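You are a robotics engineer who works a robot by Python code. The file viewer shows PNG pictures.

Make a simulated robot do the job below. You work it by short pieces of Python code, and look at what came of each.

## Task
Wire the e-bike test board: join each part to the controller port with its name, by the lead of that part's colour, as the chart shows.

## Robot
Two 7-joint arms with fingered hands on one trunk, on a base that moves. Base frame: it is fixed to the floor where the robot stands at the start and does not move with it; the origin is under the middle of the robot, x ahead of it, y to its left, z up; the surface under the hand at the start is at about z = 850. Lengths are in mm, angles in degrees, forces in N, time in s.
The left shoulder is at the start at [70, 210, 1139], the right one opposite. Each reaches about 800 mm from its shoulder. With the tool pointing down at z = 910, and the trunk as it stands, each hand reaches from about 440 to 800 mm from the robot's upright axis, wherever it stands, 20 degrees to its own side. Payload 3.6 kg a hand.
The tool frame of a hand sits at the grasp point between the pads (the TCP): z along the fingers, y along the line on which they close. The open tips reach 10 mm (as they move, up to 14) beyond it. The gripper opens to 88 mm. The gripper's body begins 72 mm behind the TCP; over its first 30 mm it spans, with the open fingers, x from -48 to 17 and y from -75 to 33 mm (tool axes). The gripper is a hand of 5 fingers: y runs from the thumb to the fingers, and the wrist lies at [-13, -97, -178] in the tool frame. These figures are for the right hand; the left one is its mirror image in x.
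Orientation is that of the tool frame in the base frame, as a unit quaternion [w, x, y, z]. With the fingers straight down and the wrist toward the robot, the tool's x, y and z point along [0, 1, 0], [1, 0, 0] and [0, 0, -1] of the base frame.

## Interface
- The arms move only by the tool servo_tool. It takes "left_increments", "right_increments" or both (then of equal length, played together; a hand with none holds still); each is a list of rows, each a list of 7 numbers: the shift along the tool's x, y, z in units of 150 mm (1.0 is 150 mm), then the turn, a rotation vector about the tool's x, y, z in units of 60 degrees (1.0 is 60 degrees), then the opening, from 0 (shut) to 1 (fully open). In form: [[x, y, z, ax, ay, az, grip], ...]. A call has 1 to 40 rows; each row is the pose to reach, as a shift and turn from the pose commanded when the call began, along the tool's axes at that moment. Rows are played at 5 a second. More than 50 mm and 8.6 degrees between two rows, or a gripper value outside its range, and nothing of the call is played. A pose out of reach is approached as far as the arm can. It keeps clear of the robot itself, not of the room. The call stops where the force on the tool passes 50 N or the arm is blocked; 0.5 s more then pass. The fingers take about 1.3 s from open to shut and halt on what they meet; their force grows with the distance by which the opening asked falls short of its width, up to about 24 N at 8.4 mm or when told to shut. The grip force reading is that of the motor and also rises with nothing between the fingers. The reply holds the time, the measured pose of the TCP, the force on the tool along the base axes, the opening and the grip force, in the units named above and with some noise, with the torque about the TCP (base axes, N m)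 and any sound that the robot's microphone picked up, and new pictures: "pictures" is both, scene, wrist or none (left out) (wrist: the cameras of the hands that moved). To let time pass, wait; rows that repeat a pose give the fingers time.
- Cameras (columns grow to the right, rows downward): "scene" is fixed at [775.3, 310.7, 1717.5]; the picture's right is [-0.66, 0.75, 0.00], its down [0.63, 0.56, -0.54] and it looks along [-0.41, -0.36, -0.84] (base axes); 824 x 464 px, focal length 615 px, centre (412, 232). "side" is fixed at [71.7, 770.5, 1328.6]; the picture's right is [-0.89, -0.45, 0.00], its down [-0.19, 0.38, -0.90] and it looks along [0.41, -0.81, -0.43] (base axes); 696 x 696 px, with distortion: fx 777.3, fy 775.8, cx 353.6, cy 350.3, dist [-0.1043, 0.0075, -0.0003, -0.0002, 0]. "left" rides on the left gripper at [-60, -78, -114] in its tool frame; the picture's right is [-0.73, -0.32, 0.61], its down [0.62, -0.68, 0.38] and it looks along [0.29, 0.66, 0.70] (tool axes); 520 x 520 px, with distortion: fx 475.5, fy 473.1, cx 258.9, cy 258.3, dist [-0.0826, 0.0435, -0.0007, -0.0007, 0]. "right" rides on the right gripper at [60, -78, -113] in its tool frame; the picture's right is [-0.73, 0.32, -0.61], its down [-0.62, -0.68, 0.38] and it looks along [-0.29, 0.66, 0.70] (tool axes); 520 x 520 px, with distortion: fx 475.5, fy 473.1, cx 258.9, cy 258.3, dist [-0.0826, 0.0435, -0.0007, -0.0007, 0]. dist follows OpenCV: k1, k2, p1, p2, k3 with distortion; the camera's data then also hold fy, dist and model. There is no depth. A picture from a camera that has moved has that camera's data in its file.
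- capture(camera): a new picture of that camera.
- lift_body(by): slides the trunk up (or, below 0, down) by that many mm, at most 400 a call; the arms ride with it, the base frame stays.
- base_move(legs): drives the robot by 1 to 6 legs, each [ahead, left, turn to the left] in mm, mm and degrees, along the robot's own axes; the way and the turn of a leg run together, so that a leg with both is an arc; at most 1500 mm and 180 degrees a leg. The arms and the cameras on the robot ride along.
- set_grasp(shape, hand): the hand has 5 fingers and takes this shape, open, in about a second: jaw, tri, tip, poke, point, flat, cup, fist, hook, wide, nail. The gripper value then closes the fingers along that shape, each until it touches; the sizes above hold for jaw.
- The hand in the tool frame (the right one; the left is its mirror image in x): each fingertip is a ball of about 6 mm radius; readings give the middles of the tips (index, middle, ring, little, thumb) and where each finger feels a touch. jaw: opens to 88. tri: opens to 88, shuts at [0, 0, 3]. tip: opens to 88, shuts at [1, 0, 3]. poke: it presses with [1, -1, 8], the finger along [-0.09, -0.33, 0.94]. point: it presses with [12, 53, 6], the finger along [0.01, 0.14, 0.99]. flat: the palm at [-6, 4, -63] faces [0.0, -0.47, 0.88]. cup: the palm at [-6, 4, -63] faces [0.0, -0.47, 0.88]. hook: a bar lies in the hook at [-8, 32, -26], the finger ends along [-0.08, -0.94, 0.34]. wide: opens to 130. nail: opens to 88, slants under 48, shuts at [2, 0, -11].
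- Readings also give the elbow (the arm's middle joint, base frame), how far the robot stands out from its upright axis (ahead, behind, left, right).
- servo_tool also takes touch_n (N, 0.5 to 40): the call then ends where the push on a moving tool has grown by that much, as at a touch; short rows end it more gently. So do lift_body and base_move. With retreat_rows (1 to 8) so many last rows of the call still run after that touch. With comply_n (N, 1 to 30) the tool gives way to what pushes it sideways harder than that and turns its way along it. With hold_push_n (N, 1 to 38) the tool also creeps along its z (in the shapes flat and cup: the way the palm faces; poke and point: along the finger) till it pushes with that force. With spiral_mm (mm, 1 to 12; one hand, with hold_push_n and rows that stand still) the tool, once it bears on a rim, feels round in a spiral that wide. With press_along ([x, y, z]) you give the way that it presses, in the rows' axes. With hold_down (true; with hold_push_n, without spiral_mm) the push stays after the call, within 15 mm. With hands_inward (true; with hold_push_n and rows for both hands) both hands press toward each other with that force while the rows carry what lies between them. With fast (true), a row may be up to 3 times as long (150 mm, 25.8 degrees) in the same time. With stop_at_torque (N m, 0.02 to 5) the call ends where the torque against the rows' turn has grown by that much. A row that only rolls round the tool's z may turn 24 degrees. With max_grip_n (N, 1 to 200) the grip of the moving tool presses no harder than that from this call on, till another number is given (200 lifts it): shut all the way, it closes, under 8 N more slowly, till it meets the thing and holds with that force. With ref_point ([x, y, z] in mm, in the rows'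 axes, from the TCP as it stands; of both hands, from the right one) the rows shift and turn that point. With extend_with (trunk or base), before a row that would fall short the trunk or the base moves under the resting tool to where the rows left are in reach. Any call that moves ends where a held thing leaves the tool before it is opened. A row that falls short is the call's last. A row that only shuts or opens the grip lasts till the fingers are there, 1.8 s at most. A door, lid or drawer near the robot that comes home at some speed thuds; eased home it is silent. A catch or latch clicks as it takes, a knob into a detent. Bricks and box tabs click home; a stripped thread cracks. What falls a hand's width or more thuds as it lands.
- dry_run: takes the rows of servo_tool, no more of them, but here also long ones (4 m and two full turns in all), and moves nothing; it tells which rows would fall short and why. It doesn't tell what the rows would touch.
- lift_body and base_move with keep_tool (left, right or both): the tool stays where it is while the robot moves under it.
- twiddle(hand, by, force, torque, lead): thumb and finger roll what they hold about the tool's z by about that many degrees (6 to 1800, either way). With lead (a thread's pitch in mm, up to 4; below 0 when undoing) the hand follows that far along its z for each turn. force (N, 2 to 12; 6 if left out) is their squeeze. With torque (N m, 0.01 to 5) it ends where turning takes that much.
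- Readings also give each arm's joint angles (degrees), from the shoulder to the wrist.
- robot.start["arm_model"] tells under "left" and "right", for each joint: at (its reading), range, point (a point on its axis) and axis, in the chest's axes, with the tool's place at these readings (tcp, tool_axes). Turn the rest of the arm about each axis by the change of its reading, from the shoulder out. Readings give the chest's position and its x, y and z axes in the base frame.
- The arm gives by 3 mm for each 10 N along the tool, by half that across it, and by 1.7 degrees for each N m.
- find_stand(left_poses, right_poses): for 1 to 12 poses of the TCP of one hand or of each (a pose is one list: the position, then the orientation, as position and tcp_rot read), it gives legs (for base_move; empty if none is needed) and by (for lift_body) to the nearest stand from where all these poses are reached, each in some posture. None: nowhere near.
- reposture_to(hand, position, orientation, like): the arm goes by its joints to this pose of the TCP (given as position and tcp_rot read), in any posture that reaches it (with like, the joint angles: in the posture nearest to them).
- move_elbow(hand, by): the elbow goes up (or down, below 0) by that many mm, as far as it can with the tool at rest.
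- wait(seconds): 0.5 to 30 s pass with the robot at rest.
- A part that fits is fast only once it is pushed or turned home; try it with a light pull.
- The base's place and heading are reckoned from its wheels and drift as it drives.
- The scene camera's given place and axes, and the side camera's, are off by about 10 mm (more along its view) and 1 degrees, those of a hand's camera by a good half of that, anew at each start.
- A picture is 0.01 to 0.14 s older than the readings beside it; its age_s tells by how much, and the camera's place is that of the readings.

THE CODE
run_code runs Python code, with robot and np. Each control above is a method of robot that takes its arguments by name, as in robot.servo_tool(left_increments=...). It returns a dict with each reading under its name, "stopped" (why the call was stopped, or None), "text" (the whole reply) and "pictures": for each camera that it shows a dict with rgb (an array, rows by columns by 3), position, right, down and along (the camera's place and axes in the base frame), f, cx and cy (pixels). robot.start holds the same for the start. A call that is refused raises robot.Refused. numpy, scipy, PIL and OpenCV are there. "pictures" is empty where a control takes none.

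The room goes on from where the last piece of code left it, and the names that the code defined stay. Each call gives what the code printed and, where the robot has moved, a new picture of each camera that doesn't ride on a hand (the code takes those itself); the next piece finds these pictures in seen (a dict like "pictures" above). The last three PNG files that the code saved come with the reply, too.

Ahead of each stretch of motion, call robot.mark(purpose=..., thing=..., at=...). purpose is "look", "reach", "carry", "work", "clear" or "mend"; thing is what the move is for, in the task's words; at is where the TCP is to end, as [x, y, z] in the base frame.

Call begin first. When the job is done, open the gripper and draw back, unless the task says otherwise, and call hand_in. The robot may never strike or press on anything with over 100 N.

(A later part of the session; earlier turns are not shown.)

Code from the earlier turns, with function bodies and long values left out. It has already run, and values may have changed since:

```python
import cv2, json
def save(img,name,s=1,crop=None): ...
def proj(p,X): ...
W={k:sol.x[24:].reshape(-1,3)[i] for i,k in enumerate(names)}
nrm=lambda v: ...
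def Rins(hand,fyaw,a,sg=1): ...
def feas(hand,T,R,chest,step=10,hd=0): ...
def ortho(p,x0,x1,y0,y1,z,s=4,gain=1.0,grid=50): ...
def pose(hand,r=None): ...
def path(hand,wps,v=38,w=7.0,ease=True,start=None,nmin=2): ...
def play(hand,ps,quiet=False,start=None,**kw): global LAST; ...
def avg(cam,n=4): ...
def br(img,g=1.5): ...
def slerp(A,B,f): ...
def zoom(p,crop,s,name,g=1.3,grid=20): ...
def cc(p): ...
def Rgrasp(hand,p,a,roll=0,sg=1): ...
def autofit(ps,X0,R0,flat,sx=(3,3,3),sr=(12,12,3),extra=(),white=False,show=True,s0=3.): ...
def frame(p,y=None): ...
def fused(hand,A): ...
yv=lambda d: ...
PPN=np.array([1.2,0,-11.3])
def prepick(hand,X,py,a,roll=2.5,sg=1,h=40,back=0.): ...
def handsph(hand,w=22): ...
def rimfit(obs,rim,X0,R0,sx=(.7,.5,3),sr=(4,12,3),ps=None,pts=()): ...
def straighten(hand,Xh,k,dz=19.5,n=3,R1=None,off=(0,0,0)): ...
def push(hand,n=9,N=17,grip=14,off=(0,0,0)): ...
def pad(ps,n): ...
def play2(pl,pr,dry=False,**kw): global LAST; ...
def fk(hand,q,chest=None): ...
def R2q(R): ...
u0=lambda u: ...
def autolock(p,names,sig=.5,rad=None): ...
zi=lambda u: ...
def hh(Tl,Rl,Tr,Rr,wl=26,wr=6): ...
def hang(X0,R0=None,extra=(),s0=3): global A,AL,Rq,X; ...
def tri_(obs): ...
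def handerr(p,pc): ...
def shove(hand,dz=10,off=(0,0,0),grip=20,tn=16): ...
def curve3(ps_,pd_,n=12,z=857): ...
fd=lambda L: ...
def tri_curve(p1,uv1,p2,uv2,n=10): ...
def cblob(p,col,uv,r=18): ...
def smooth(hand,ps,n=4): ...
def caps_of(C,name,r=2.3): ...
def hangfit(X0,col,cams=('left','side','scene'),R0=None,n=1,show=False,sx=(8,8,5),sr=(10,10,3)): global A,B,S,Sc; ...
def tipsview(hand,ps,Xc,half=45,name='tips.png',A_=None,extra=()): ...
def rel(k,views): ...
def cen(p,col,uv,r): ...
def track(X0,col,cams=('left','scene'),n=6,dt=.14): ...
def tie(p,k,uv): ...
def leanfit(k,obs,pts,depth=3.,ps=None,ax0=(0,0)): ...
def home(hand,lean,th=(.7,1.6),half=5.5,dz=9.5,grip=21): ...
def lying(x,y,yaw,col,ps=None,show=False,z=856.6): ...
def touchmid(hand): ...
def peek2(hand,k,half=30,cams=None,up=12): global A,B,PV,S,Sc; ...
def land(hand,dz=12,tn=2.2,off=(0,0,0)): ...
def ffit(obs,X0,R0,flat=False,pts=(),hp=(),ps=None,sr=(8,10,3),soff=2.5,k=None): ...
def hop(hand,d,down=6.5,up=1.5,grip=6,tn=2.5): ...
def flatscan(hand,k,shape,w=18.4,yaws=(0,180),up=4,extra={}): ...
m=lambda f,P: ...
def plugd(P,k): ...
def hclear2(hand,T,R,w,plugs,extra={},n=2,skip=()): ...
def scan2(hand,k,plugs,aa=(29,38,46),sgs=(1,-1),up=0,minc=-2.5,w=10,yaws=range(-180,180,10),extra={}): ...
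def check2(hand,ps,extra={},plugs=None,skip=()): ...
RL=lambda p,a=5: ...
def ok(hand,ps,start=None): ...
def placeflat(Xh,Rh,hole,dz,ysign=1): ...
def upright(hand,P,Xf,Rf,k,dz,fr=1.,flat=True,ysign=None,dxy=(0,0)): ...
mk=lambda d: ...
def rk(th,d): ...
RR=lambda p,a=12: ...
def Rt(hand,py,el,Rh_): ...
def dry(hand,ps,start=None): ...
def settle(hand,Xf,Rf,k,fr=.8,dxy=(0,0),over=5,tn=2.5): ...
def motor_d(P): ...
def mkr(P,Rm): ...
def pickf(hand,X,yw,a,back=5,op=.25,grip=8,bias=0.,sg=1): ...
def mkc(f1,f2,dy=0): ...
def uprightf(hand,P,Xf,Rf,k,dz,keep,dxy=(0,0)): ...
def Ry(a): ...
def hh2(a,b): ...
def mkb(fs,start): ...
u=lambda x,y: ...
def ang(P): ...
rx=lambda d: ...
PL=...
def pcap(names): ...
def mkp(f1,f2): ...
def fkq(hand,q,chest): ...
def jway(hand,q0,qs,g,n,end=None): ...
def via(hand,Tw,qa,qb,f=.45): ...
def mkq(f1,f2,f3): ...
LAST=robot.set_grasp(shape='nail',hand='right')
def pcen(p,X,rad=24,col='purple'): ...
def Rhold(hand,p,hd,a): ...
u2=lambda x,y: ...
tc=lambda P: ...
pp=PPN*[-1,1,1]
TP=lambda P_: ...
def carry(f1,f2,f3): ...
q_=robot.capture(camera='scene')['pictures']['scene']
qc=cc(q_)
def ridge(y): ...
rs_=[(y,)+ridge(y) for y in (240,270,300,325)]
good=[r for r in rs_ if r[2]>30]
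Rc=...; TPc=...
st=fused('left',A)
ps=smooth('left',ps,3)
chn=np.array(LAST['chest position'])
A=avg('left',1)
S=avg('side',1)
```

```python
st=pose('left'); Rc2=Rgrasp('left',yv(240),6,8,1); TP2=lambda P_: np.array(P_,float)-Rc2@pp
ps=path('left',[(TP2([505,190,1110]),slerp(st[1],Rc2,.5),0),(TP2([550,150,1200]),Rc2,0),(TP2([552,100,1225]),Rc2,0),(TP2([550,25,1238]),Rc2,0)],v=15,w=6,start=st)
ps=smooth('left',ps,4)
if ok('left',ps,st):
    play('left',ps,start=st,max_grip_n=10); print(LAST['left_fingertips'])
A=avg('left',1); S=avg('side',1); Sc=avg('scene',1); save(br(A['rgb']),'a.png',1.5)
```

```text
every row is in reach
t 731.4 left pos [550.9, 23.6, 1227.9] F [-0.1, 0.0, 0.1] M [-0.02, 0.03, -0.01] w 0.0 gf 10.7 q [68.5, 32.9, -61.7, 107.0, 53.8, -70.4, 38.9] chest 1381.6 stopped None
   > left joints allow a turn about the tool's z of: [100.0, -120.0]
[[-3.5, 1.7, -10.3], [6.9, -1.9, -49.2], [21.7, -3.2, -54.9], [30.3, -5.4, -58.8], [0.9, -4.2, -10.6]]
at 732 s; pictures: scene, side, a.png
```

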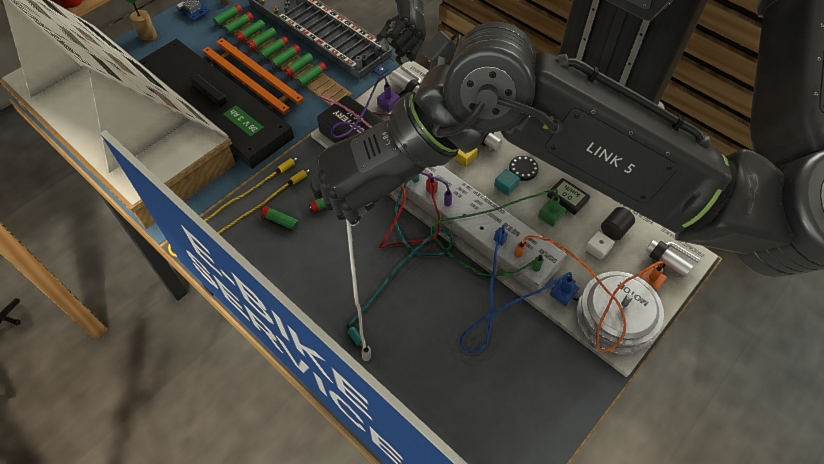

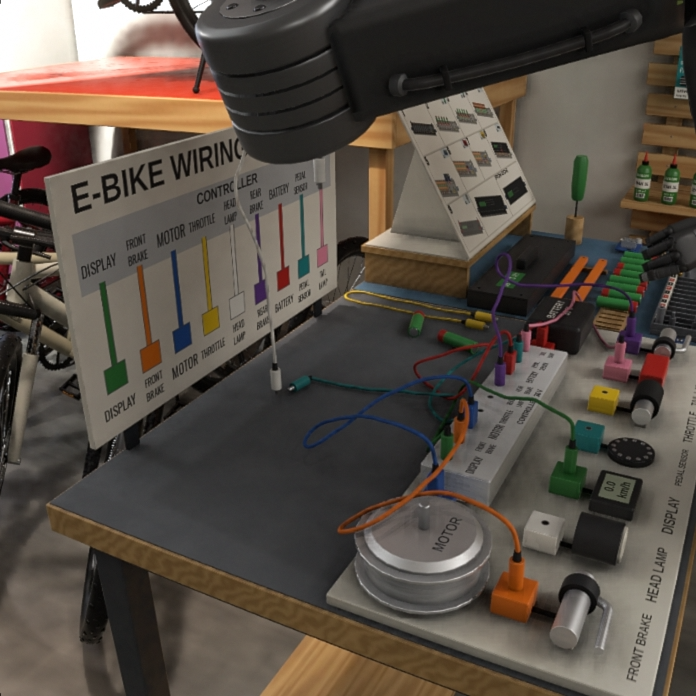

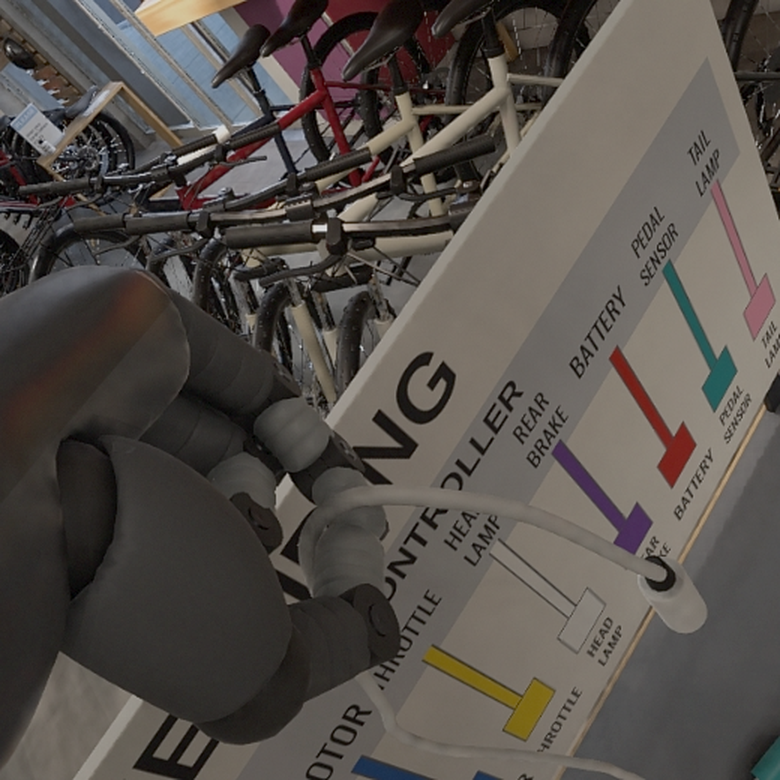

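```python
import time
print(tri_([(S,(278,394)),(Sc,(367,361))]).round(1))
ims=[];ims2=[]
for i in range(6):
    s_=avg('side',1); c_=avg('scene',1); time.sleep(.12)
    ims.append(cv2.resize(br(s_['rgb'])[330:440,225:335],None,fx=2.8,fy=2.8,interpolation=cv2.INTER_CUBIC)); ims2.append(cv2.resize(br(c_['rgb'])[295:405,315:425],None,fx=2.8,fy=2.8,interpolation=cv2.INTER_CUBIC))
save(np.vstack([np.hstack(ims),np.hstack(ims2)]),'z.png'); S,Sc=s_,c_
```

```text
[566.4  35.9 852.5]
at 736 s; pictures: z.png
```

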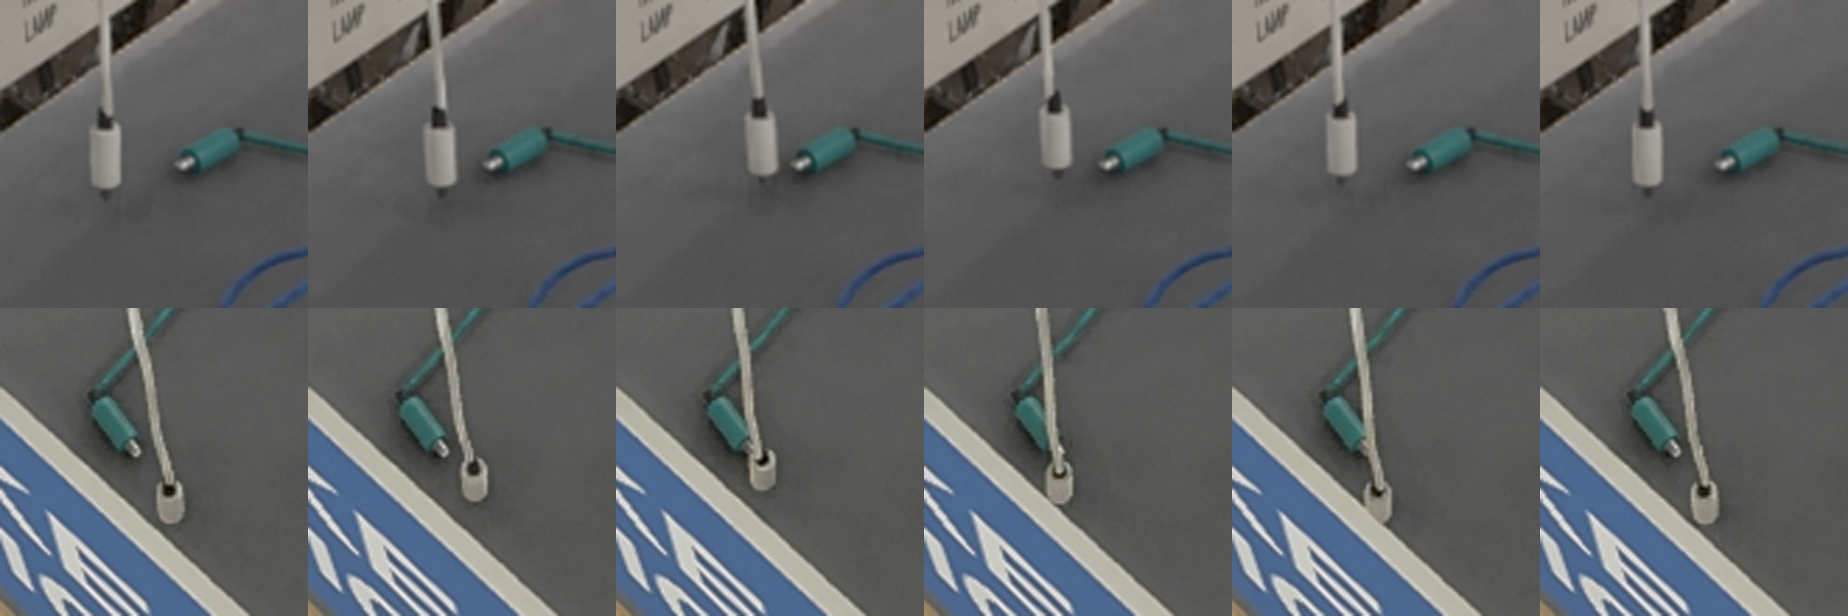

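```python
st=pose('left')
wp=[[520,52,1238],[520,95,1221],[533,165,1178],[555,235,1100],[545,268,1040],[472,262,995]]
ps=path('left',[(TP2(P_),Rc2,0) for P_ in wp],v=17,w=6,start=st)
ps=smooth('left',ps,4); print(len(ps))
if ok('left',ps,st):
    play('left',ps,start=st,max_grip_n=10); print(LAST['left_fingertips'])
A=avg('left',1); S=avg('side',1); Sc=avg('scene',1); save(br(A['rgb']),'a.png',1.5)
```

```text
30
every row is in reach
t 746.1 left pos [476.4, 262.7, 985.5] F [0.5, 0.2, 0.3] M [0.0, 0.0, 0.01] w 0.0 gf 10.0 q [31.9, 67.3, -63.4, 102.7, 65.5, -22.1, 4.9] chest 1382.6 stopped None
   > left joints allow a turn about the tool's z of: [0.0, 0.0]
[[-3.5, 1.7, -10.3], [6.9, -1.9, -49.2], [21.7, -3.2, -54.9], [30.3, -5.4, -58.8], [0.9, -4.2, -10.6]]
at 746 s; pictures: scene, side, a.png
```

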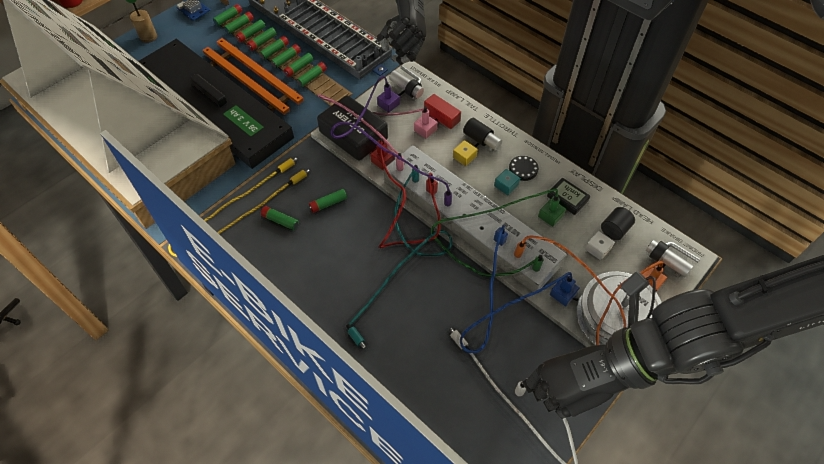

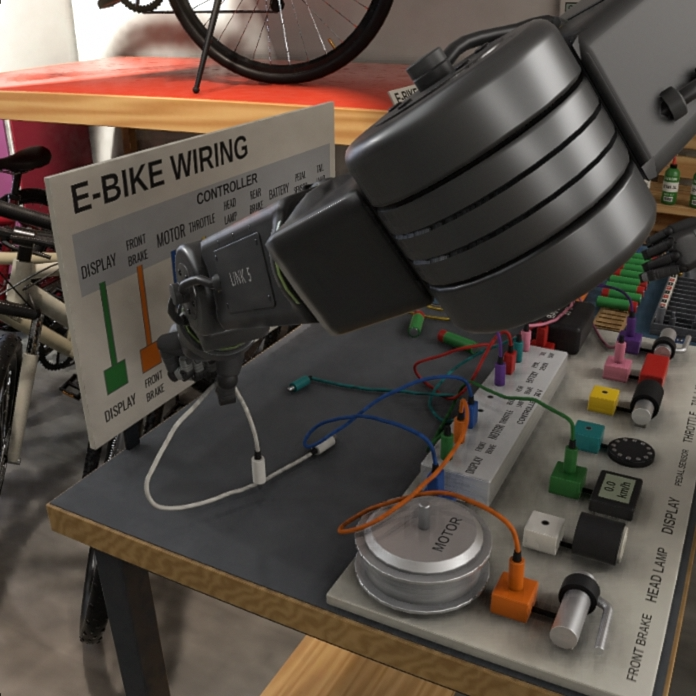

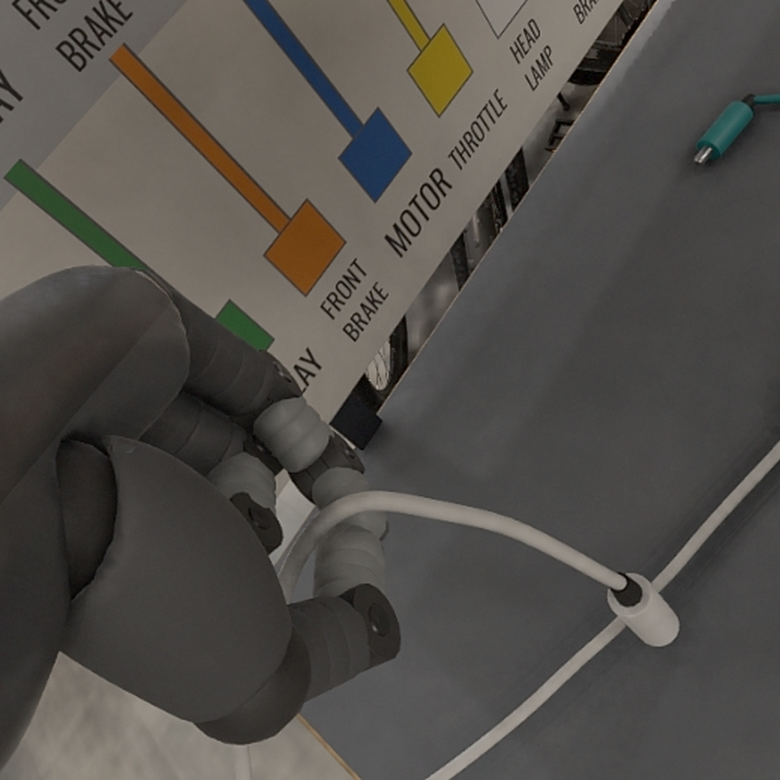

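```python
st=pose('left'); print((st[0]+st[1]@pp).round(), tri_([(S,(260,488)),(Sc,(519,395))]).round(1), tri_([(S,(325,444)),(Sc,(458,338))]).round(1))
Rc3=Rgrasp('left',yv(218),6,6,1); TP3=lambda P_: np.array(P_,float)-Rc3@pp
ps=path('left',[(TP2([478,258,972]),Rc2,0),(TP3([510,262,948]),slerp(Rc2,Rc3,.6),0),(TP3([552,274,905]),Rc3,0)],v=12,w=5,start=st)
ps=smooth('left',ps,3); print(len(ps))
if ok('left',ps,st):
    play('left',ps,start=st,max_grip_n=10); print(LAST['left_fingertips'])
A=avg('left',1); S=avg('side',1); Sc=avg('scene',1); save(br(A['rgb']),'a.png',1.5)
```

```text
[475. 263. 997.] [460.4 235.7 866.4] [449.9 114.4 855.3]
14
every row is in reach
t 749.8 left pos [550.8, 272.3, 891.0] F [0.5, 0.0, 0.6] M [0.02, 0.0, 0.01] w 0.0 gf 10.1 q [40.7, 38.4, -59.0, 48.4, 113.3, -46.3, -74.5] chest 1381.6 stopped None
   > left joints allow a turn about the tool's z of: [20.0, -20.0]
[[-3.5, 1.7, -10.3], [6.9, -1.9, -49.2], [21.7, -3.2, -54.9], [30.3, -5.4, -58.8], [0.9, -4.2, -10.6]]
at 750 s; pictures: scene, side, a.png
```

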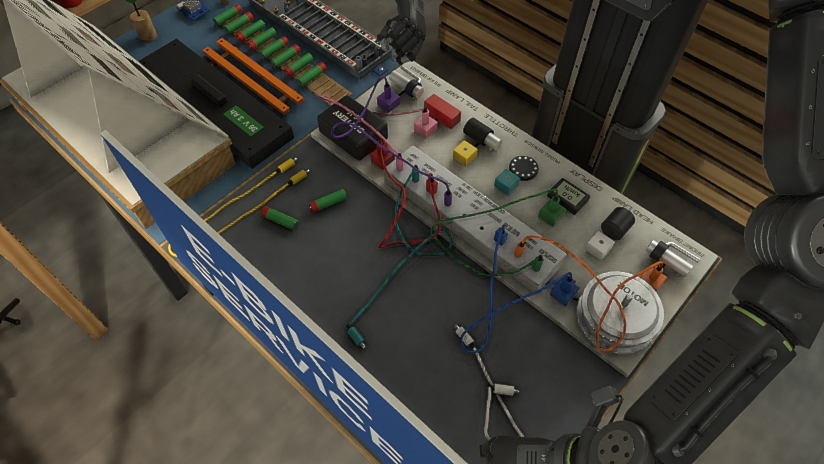

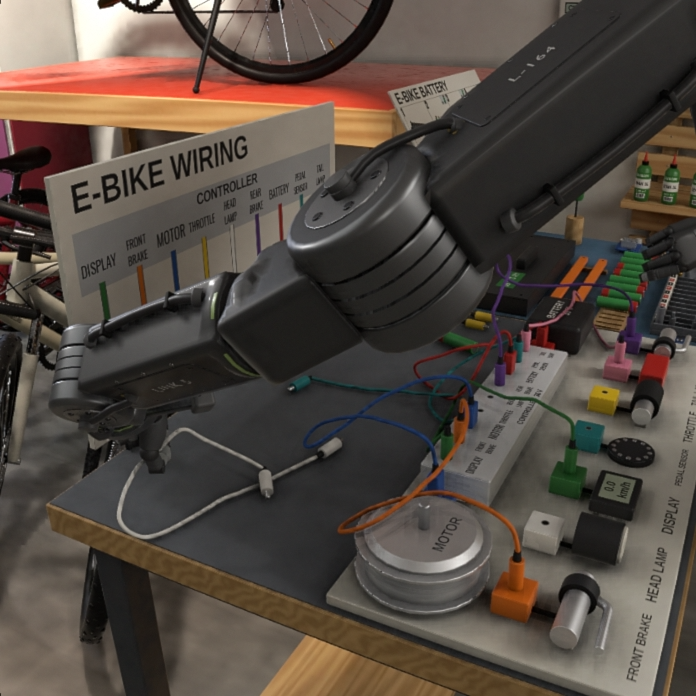

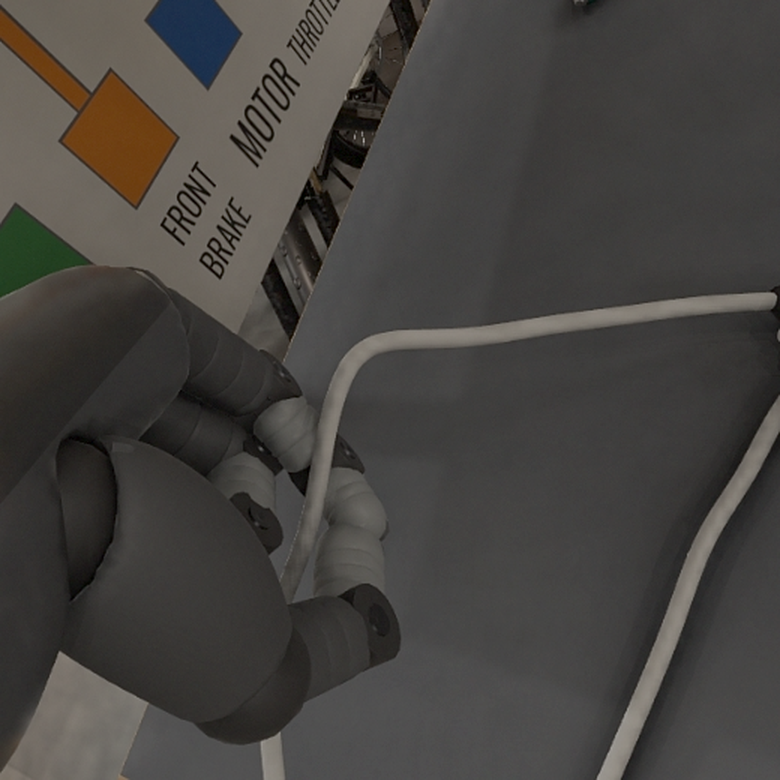

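```python
S=avg('side',4); Sc=avg('scene',4); A=avg('left',2)
a=ortho(cc(Sc),340,640,20,380,856,s=2.6,gain=1.4); b=ortho(cc(S),340,640,20,380,856,s=2.6,gain=1.4)
save(np.hstack([a,b]),'o.png'); zz=zoom(S,(90,380,400,560),5,'z.png')
```

```text
at 753 s; pictures: o.png, z.png
```

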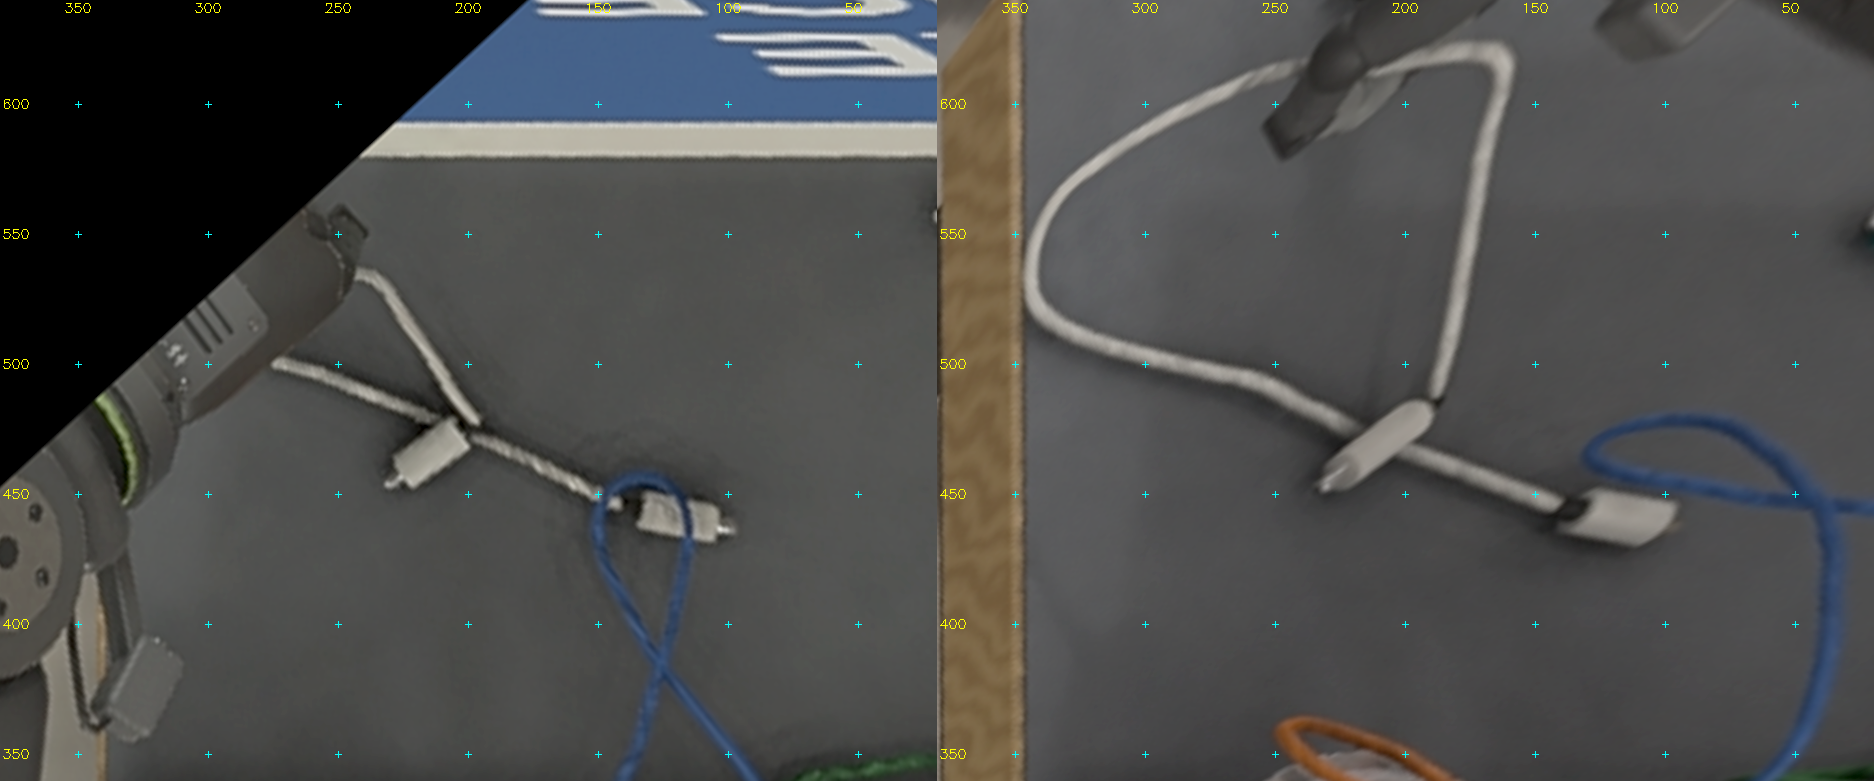

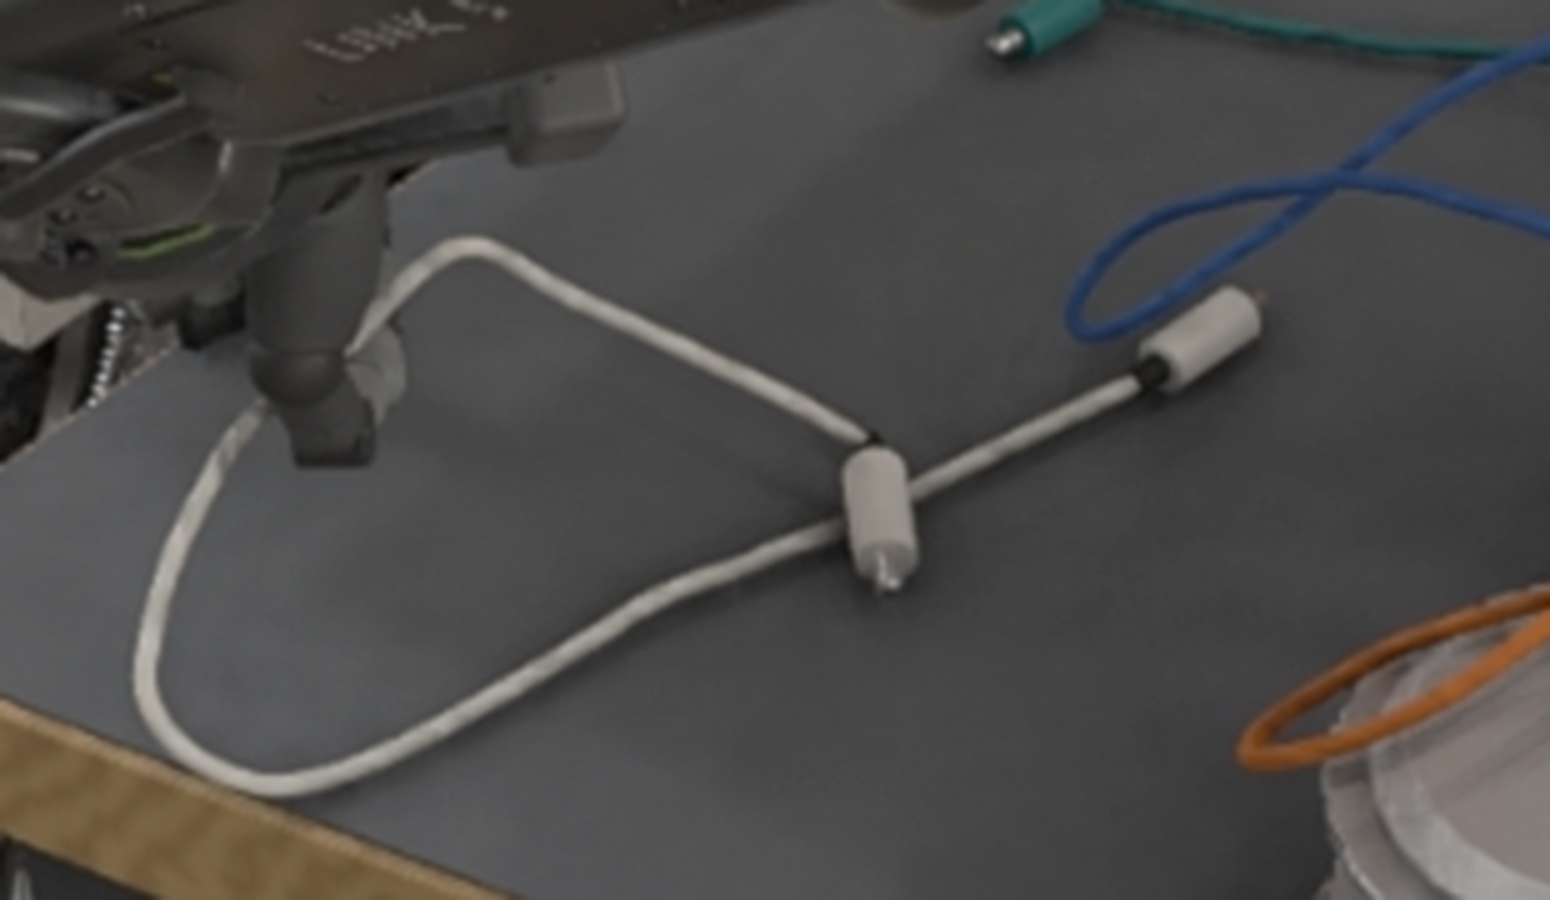

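```python
R0=frame(nrm(yv(142)+[0,0,-.2]),np.cross([0,0,1.],yv(142)))
Xw,Rw=autofit([S,Sc],np.array([465,213,859.]),R0,False,sx=(3,3,3),sr=(8,8,3),white=True,show=True,s0=2.)
print(Xw,Rw[:,2],np.degrees(np.arctan2(Rw[1,2],Rw[0,2])))
PL['w2']=lying(441,119,262,'white'); print(PL['w2'])
chn=np.array(LAST['chest position'])
for hand in ('left','right'):
  for dzc in (0,-60,-120):
    for a in (0,8,15,22):
        print(hand,dzc,a,[(yw,int(max(-9,feas(hand,*prepick(hand,Xw,yw,a,2,1,0),chn+[0,0,dzc],15)[0]))) for yw in (125,140,150,160,170)])
```

```text
autofit [ 1.63 -1.68 -0.99 13.1  -0.14  0.  ] n [23, 19] medres 0.36 X [467.05 213.53 857.59] axis [-0.61  0.77 -0.19] tip [452.33 231.93 853.07]
[467.05 213.53 857.59] [-0.61  0.77 -0.19] 128.65759566453613
autofit [ 0.46  0.22 -0.2   3.08  0.01  0.  ] n [19, 21] medres 0.26 X [441.24 119.17 856.14] axis [-0.19 -0.98 -0.  ] tip [436.63  95.62 856.13]
(array([441.24, 119.17, 856.14]), np.float64(-101.07905235195486))
left 0 0 [(125, 7), (140, 15), (150, 20), (160, 27), (170, 31)]
left 0 8 [(125, -9), (140, -9), (150, 11), (160, 16), (170, 24)]
left 0 15 [(125, -9), (140, -9), (150, -9), (160, -9), (170, 12)]
left 0 22 [(125, -9), (140, -9), (150, -9), (160, -9), (170, -9)]
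left -60 0 [(125, 11), (140, 17), (150, 23), (160, 27), (170, 30)]
left -60 8 [(125, 7), (140, 12), (150, 14), (160, 20), (170, 27)]
left -60 15 [(125, 0), (140, 4), (150, 9), (160, 13), (170, 18)]
left -60 22 [(125, -9), (140, -6), (150, -1), (160, 3), (170, 10)]
left -120 0 [(125, 9), (140, 17), (150, 23), (160, 23), (170, 29)]
left -120 8 [(125, 8), (140, 9), (150, 15), (160, 21), (170, 24)]
left -120 15 [(125, 2), (140, 7), (150, 10), (160, 12), (170, 19)]
left -120 22 [(125, -3), (140, -1), (150, 2), (160, 8), (170, 10)]
right 0 0 [(125, -9), (140, -9), (150, -9), (160, -9), (170, -9)]
right 0 8 [(125, -2), (140, -9), (150, -9), (160, -9), (170, -9)]
right 0 15 [(125, -9), (140, -9), (150, -9), (160, -9), (170, -9)]
right 0 22 [(125, -9), (140, -9), (150, -9), (160, -9), (170, -9)]
right -60 0 [(125, 7), (140, 9), (150, 8), (160, 7), (170, 4)]
right -60 8 [(125, 10), (140, 10), (150, 8), (160, 3), (170, -9)]
right -60 15 [(125, 12), (140, 10), (150, 5), (160, -9), (170, -9)]
right -60 22 [(125, 13), (140, 9), (150, -9), (160, -9), (170, -9)]
right -120 0 [(125, 11), (140, 13), (150, 13), (160, 13), (170, 11)]
right -120 8 [(125, 14), (140, 15), (150, 14), (160, 12), (170, 8)]
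right -120 15 [(125, 16), (140, 16), (150, 14), (160, 10), (170, 3)]
right -120 22 [(125, 18), (140, 16), (150, 13), (160, 7), (170, -9)]
at 753 s; pictures: fit.png
```

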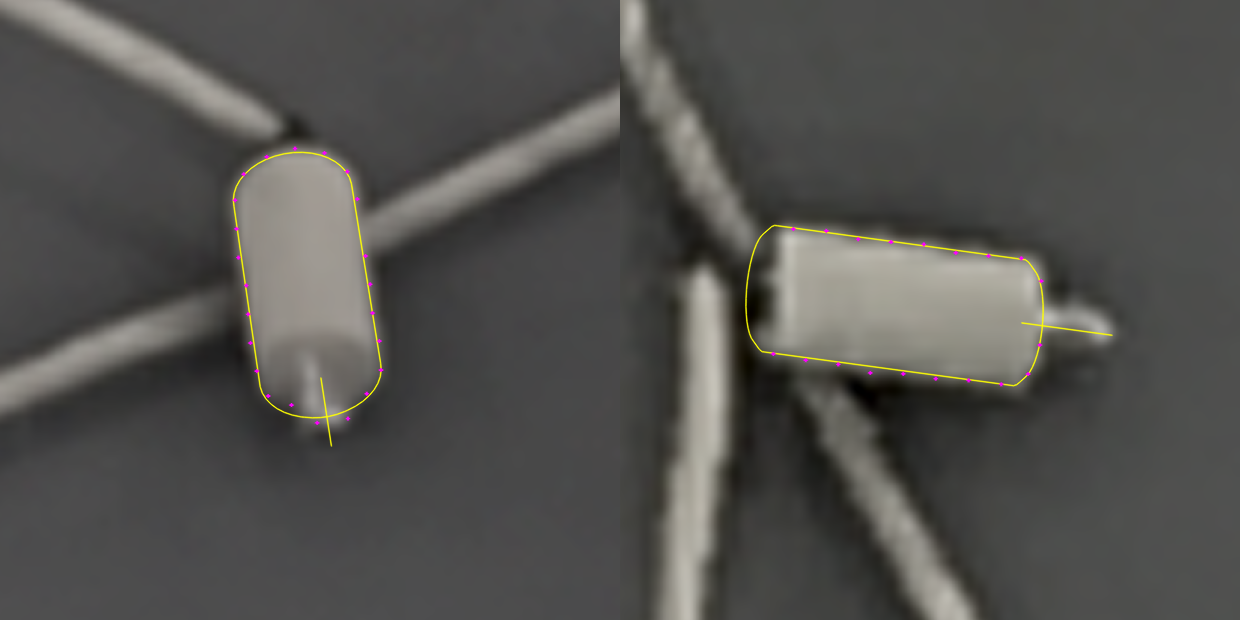

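```python
ppr=PPN.copy()
for Pp in ([510,170,955],[490,150,960],[470,100,980]):
    print(Pp,[(hd,int(feas('right',np.array(Pp)-Rins('right',hd,26)@ppr,Rins('right',hd,26),chn,15)[0])) for hd in (-20,0,15,30,45,60,75)])
st=pose('left')
ps=path('left',[(TP3([512,237,975]),Rc3,0),(TP3([500,225,1015]),Rc3,0),(TP3([503,220,1065]),Rc3,0),(TP3([520,190,1115]),Rc3,0)],v=12,w=5,start=st)
ps=smooth('left',ps,5); print(len(ps)); check2('left',ps)
if ok('left',ps,st):
    robot.mark(purpose='mend',thing='white lead plug, lifted by its cord for the right hand',at=list(ps[-1][0]))
    play('left',ps,start=st,max_grip_n=10); print(LAST['left_fingertips'])
A=avg('left',1); S=avg('side',1); Sc=avg('scene',1); save(br(A['rgb']),'a.png',1.5)
```

```text
[510, 170, 955] [(-20, 13), (0, 23), (15, 27), (30, 27), (45, 24), (60, -99), (75, -99)]
[490, 150, 960] [(-20, 19), (0, 28), (15, 32), (30, 34), (45, 32), (60, 24), (75, -99)]
[470, 100, 980] [(-20, 28), (0, 39), (15, 43), (30, 45), (45, 44), (60, 38), (75, 19)]
26
left 26 margin [43, 44, 45, 46, 48, 50, 51, 52, 51, 48, 45, 45, 47, 46, 44, 43, 42, 42, 41, 41, 40, 40, 40, 40, 39, 39]
  clear [((41.9, 'chart', 48), 0), ((43.3, 'chart', 48), 1), ((45.7, 'chart', 48), 2), ((49.2, 'chart', 48), 3)]
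every row is in reach
t 760.1 left pos [520.5, 188.7, 1104.5] F [0.3, -0.1, -1.6] M [0.02, -0.01, -0.05] w 0.0 gf 10.5 q [57.2, 58.7, -67.6, 100.3, 91.4, -47.0, -19.4] chest 1384.6 stopped None
   > left joints allow a turn about the tool's z of: [70.0, -170.0]
[[-3.5, 1.7, -10.3], [6.9, -1.9, -49.2], [21.7, -3.2, -54.9], [30.3, -5.4, -58.8], [0.9, -4.2, -10.6]]
at 760 s; pictures: scene, side, a.png
```

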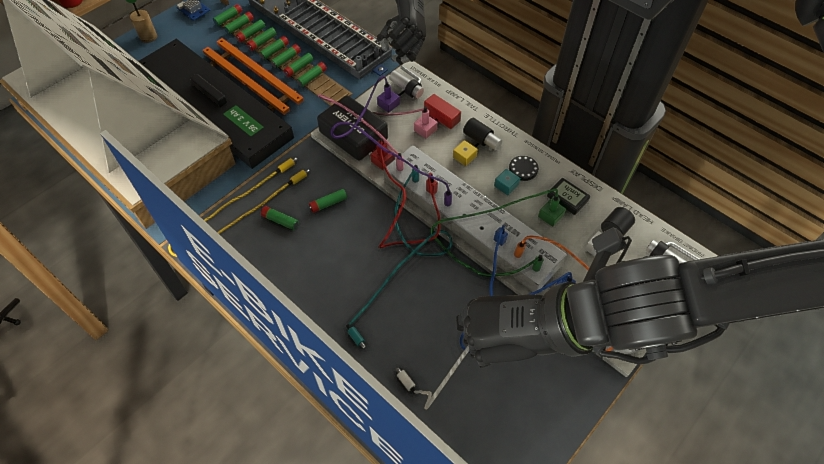

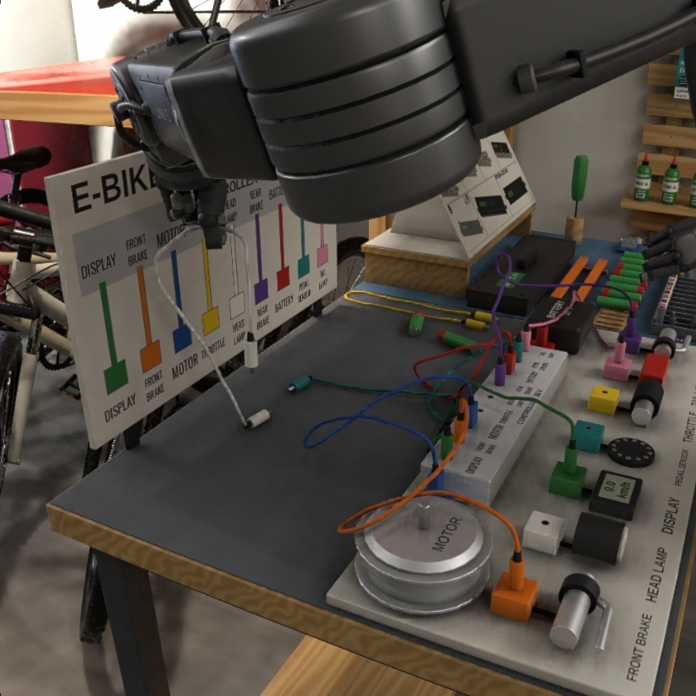

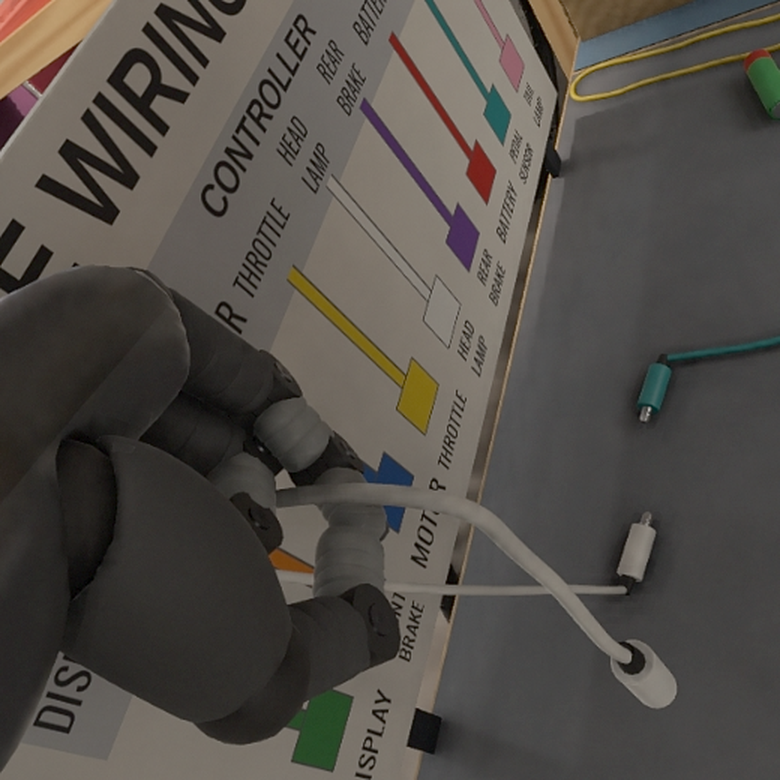

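```python
ims=[];ims2=[];ob=[]
for i in range(6):
    s_=avg('side',1); a_=avg('left',1); time.sleep(.07); ob.append((s_,a_))
    ims.append(cv2.resize(br(s_['rgb'])[320:385,220:285],None,fx=4.7,fy=4.7,interpolation=cv2.INTER_CUBIC)); ims2.append(cv2.resize(br(a_['rgb'])[385:515,365:495],None,fx=2.35,fy=2.35,interpolation=cv2.INTER_CUBIC))
save(np.vstack([np.hstack(ims)[:305,:1830],np.hstack(ims2)[:305,:1830]]),'z.png'); S,A=s_,a_; Sc=avg('scene',3)
print(tri_([(S,(251,353)),(A,(429,450))]).round(1))
print(lying(550,100,262,'white',show=True))
```

```text
[495.9 187.  993.8]
autofit [ 0.81 -1.75 -1.15  2.5   0.1   0.02] n [18, 24] medres 0.19 X [548.43 101.38 855.79] axis [-0.18 -0.98 -0.  ] tip [544.05  77.78 855.75]
(array([548.43, 101.38, 855.79]), np.float64(-100.4983984087692))
at 765 s; pictures: z.png, fit.png
```

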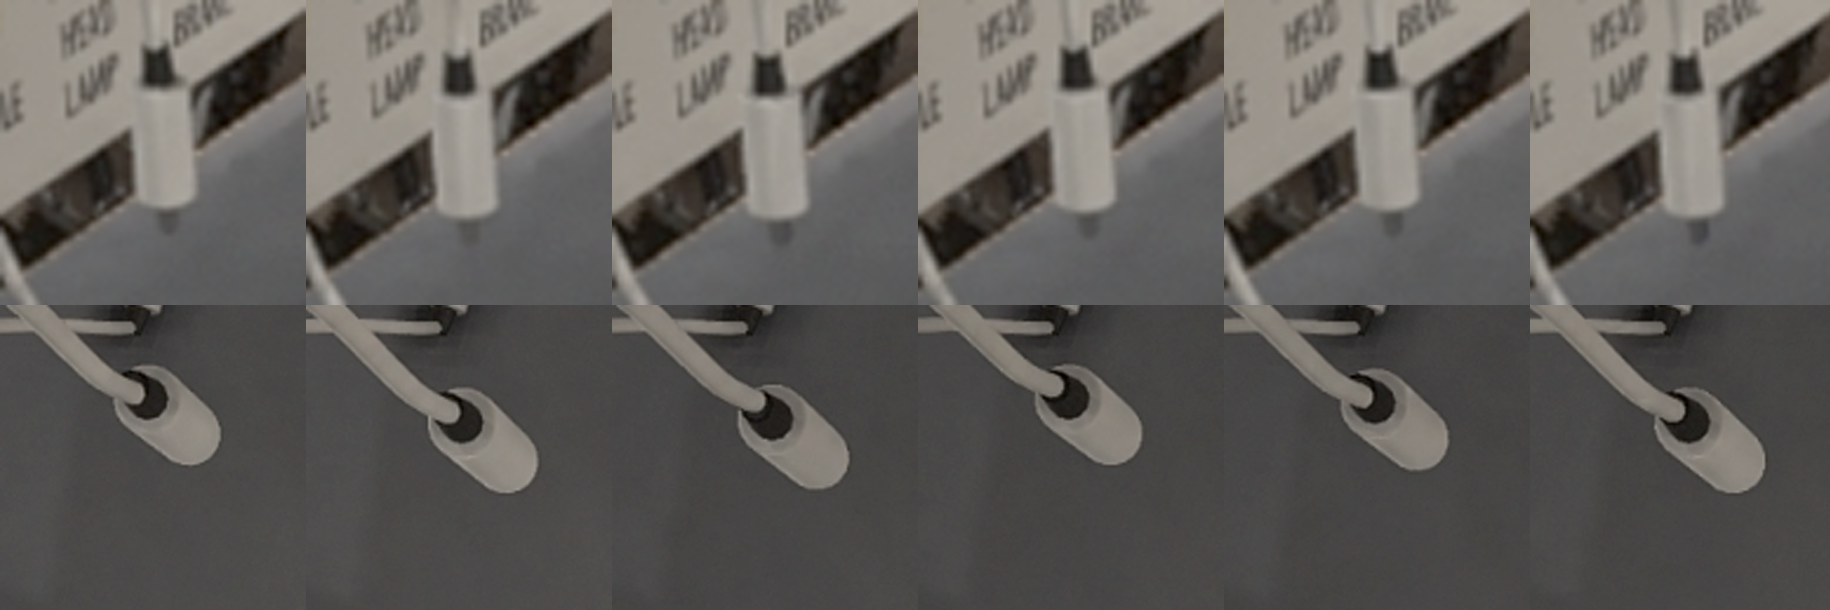

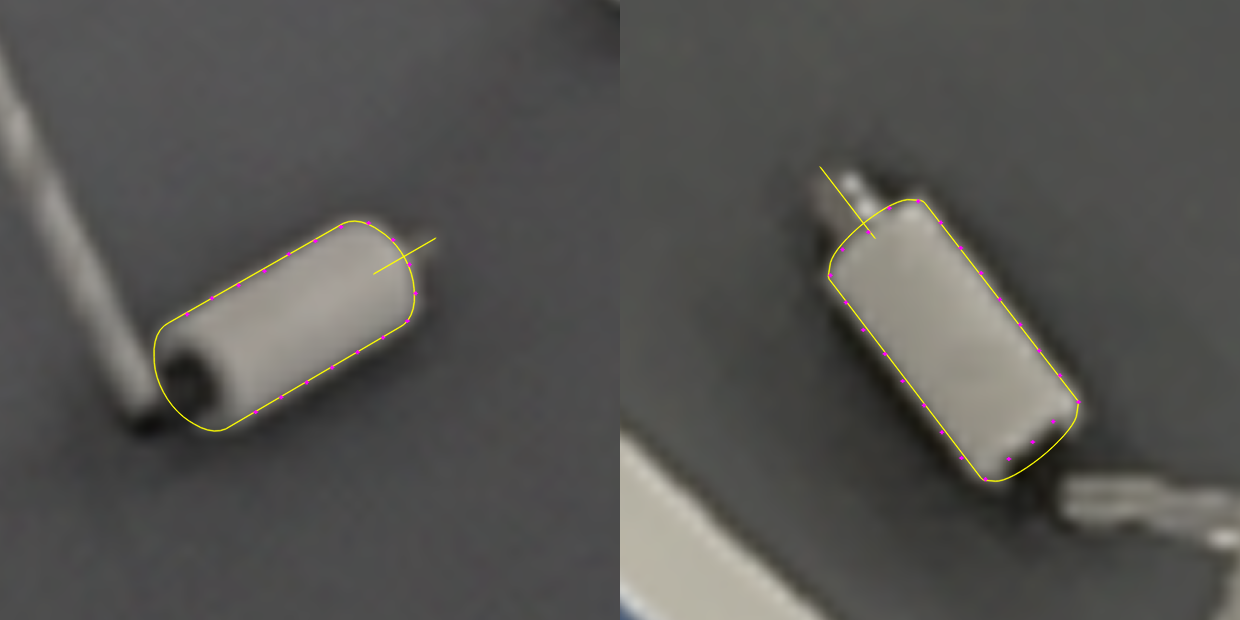

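```python
Pl=tri_([(S,(502,256)),(Sc,(334,136))]); print('purple loop',Pl.round())
X1=np.array([496,187,994.]); Rg=Rins('right',12,26); dn=np.array([0,0,-1.])
Tg=X1+[0,0,3]-Rg@[2.0,-1.5,-11.3]; Tp=Tg-yv(12)*32
st=pose('right')
ex={'pl1':(W['c_purple']+[0,0,70],Pl,6),'pl2':(Pl,W['p_purple']+[10,0,65],6)}
ps=path('right',[(np.array([205,-265,1045.]),Rins('right',-10,45),.25),(np.array([330,-90,1085.]),Rins('right',0,40),.27),(np.array([430,120,1035.]),Rins('right',10,28),.27),(Tp,Rg,.27)],v=30,w=6,start=st)
check2('right',ps,extra=ex)
if ok('right',ps,st):
    robot.mark(purpose='reach',thing='white lead plug hanging from the left hand',at=list(Tg))
    play('right',ps,start=st)
    B=avg('right',4); A=avg('left',4); S=avg('side',4); Sc=avg('scene',2)
    mp=tipsview('right',[B,A,S],X1-yv(12)*10,half=45,A_=B,extra=[X1,X1+[0,0,14.4],X1-[0,0,24]])
```

```text
purple loop [ 363. -229.  988.]
right 23 margin [8, 9, 3, -1, -3, -5, -6, -6, -6, -5, -3, 0, 4, 8, 13, 18, 24, 30, 36, 39, 35, 31, 29]
  clear [((33.1, 'pl2', 0), 0), ((55.1, 'pl2', 12), 1), ((62.8, 'pl1', 79), 18), ((63.5, 'in_c_blue', 79), 22)]
right hand would fall short: row 4, 5, 6, 7, 8, 9, 10, 11, 12, 13, 14, 15, 16, 17 (row 4: joint 4 at its end (1 is at the shoulder); short by 10.0 mm and 1.0 degrees; another posture of the arm reaches the last pose; with extend_with the robot looks for a place from which the rows are in reach)
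at 767 s; pictures: scene, side
```

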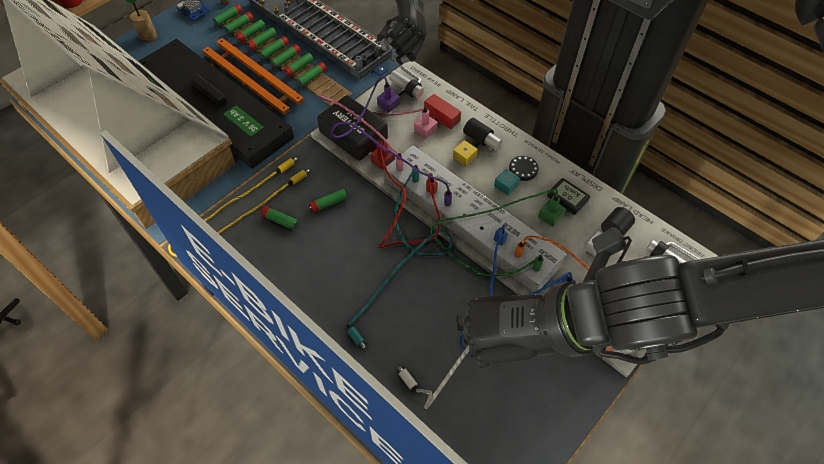

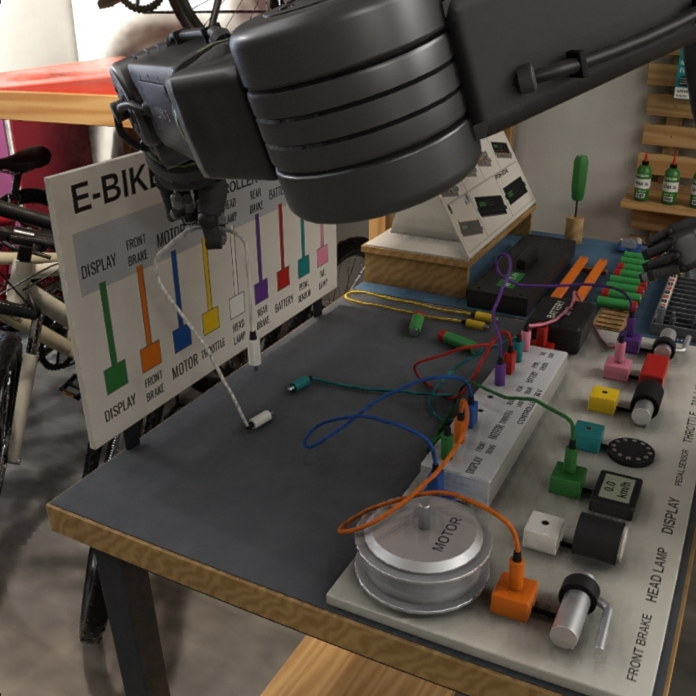

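```python
st=pose('right')
ps=path('right',[(np.array([205,-200,975.]),Rins('right',-12,34),.25),(np.array([285,-10,995.]),Rins('right',0,30),.27),(np.array([410,135,1003.]),Rins('right',10,27),.27),(Tp,Rg,.27)],v=30,w=6,start=st)
check2('right',ps,extra=ex)
if ok('right',ps,st):
    robot.mark(purpose='reach',thing='white lead plug hanging from the left hand',at=list(Tg))
    play('right',ps,start=st)
    B=avg('right',4); A=avg('left',4); S=avg('side',4); Sc=avg('scene',2)
    mp=tipsview('right',[B,A,S],X1-yv(12)*10,half=45,A_=B,extra=[X1,X1+[0,0,14.4],X1-[0,0,24]])
```

```text
right 21 margin [14, 17, 15, 13, 12, 12, 11, 12, 13, 14, 16, 18, 22, 25, 30, 34, 39, 37, 34, 31, 29]
  clear [((25.7, 'pl2', 12), 0), ((26.5, 'pl2', 13), 1), ((28.1, 'pl1', 13), 10), ((30.7, 'pl1', 15), 11)]
every row is in reach
t 774.2 right pos [475.2, 185.7, 994.6] F [0.1, -0.4, -0.3] M [-0.02, -0.02, 0.0] w 23.7 gf 0.2 q [58.3, 4.3, -110.5, 84.2, 152.6, 37.3, -152.8] chest 1382.5 stopped None
   > right joints allow a turn about the tool's z of: [70.0, -10.0]
at 775 s; pictures: scene, side, tips.png
```

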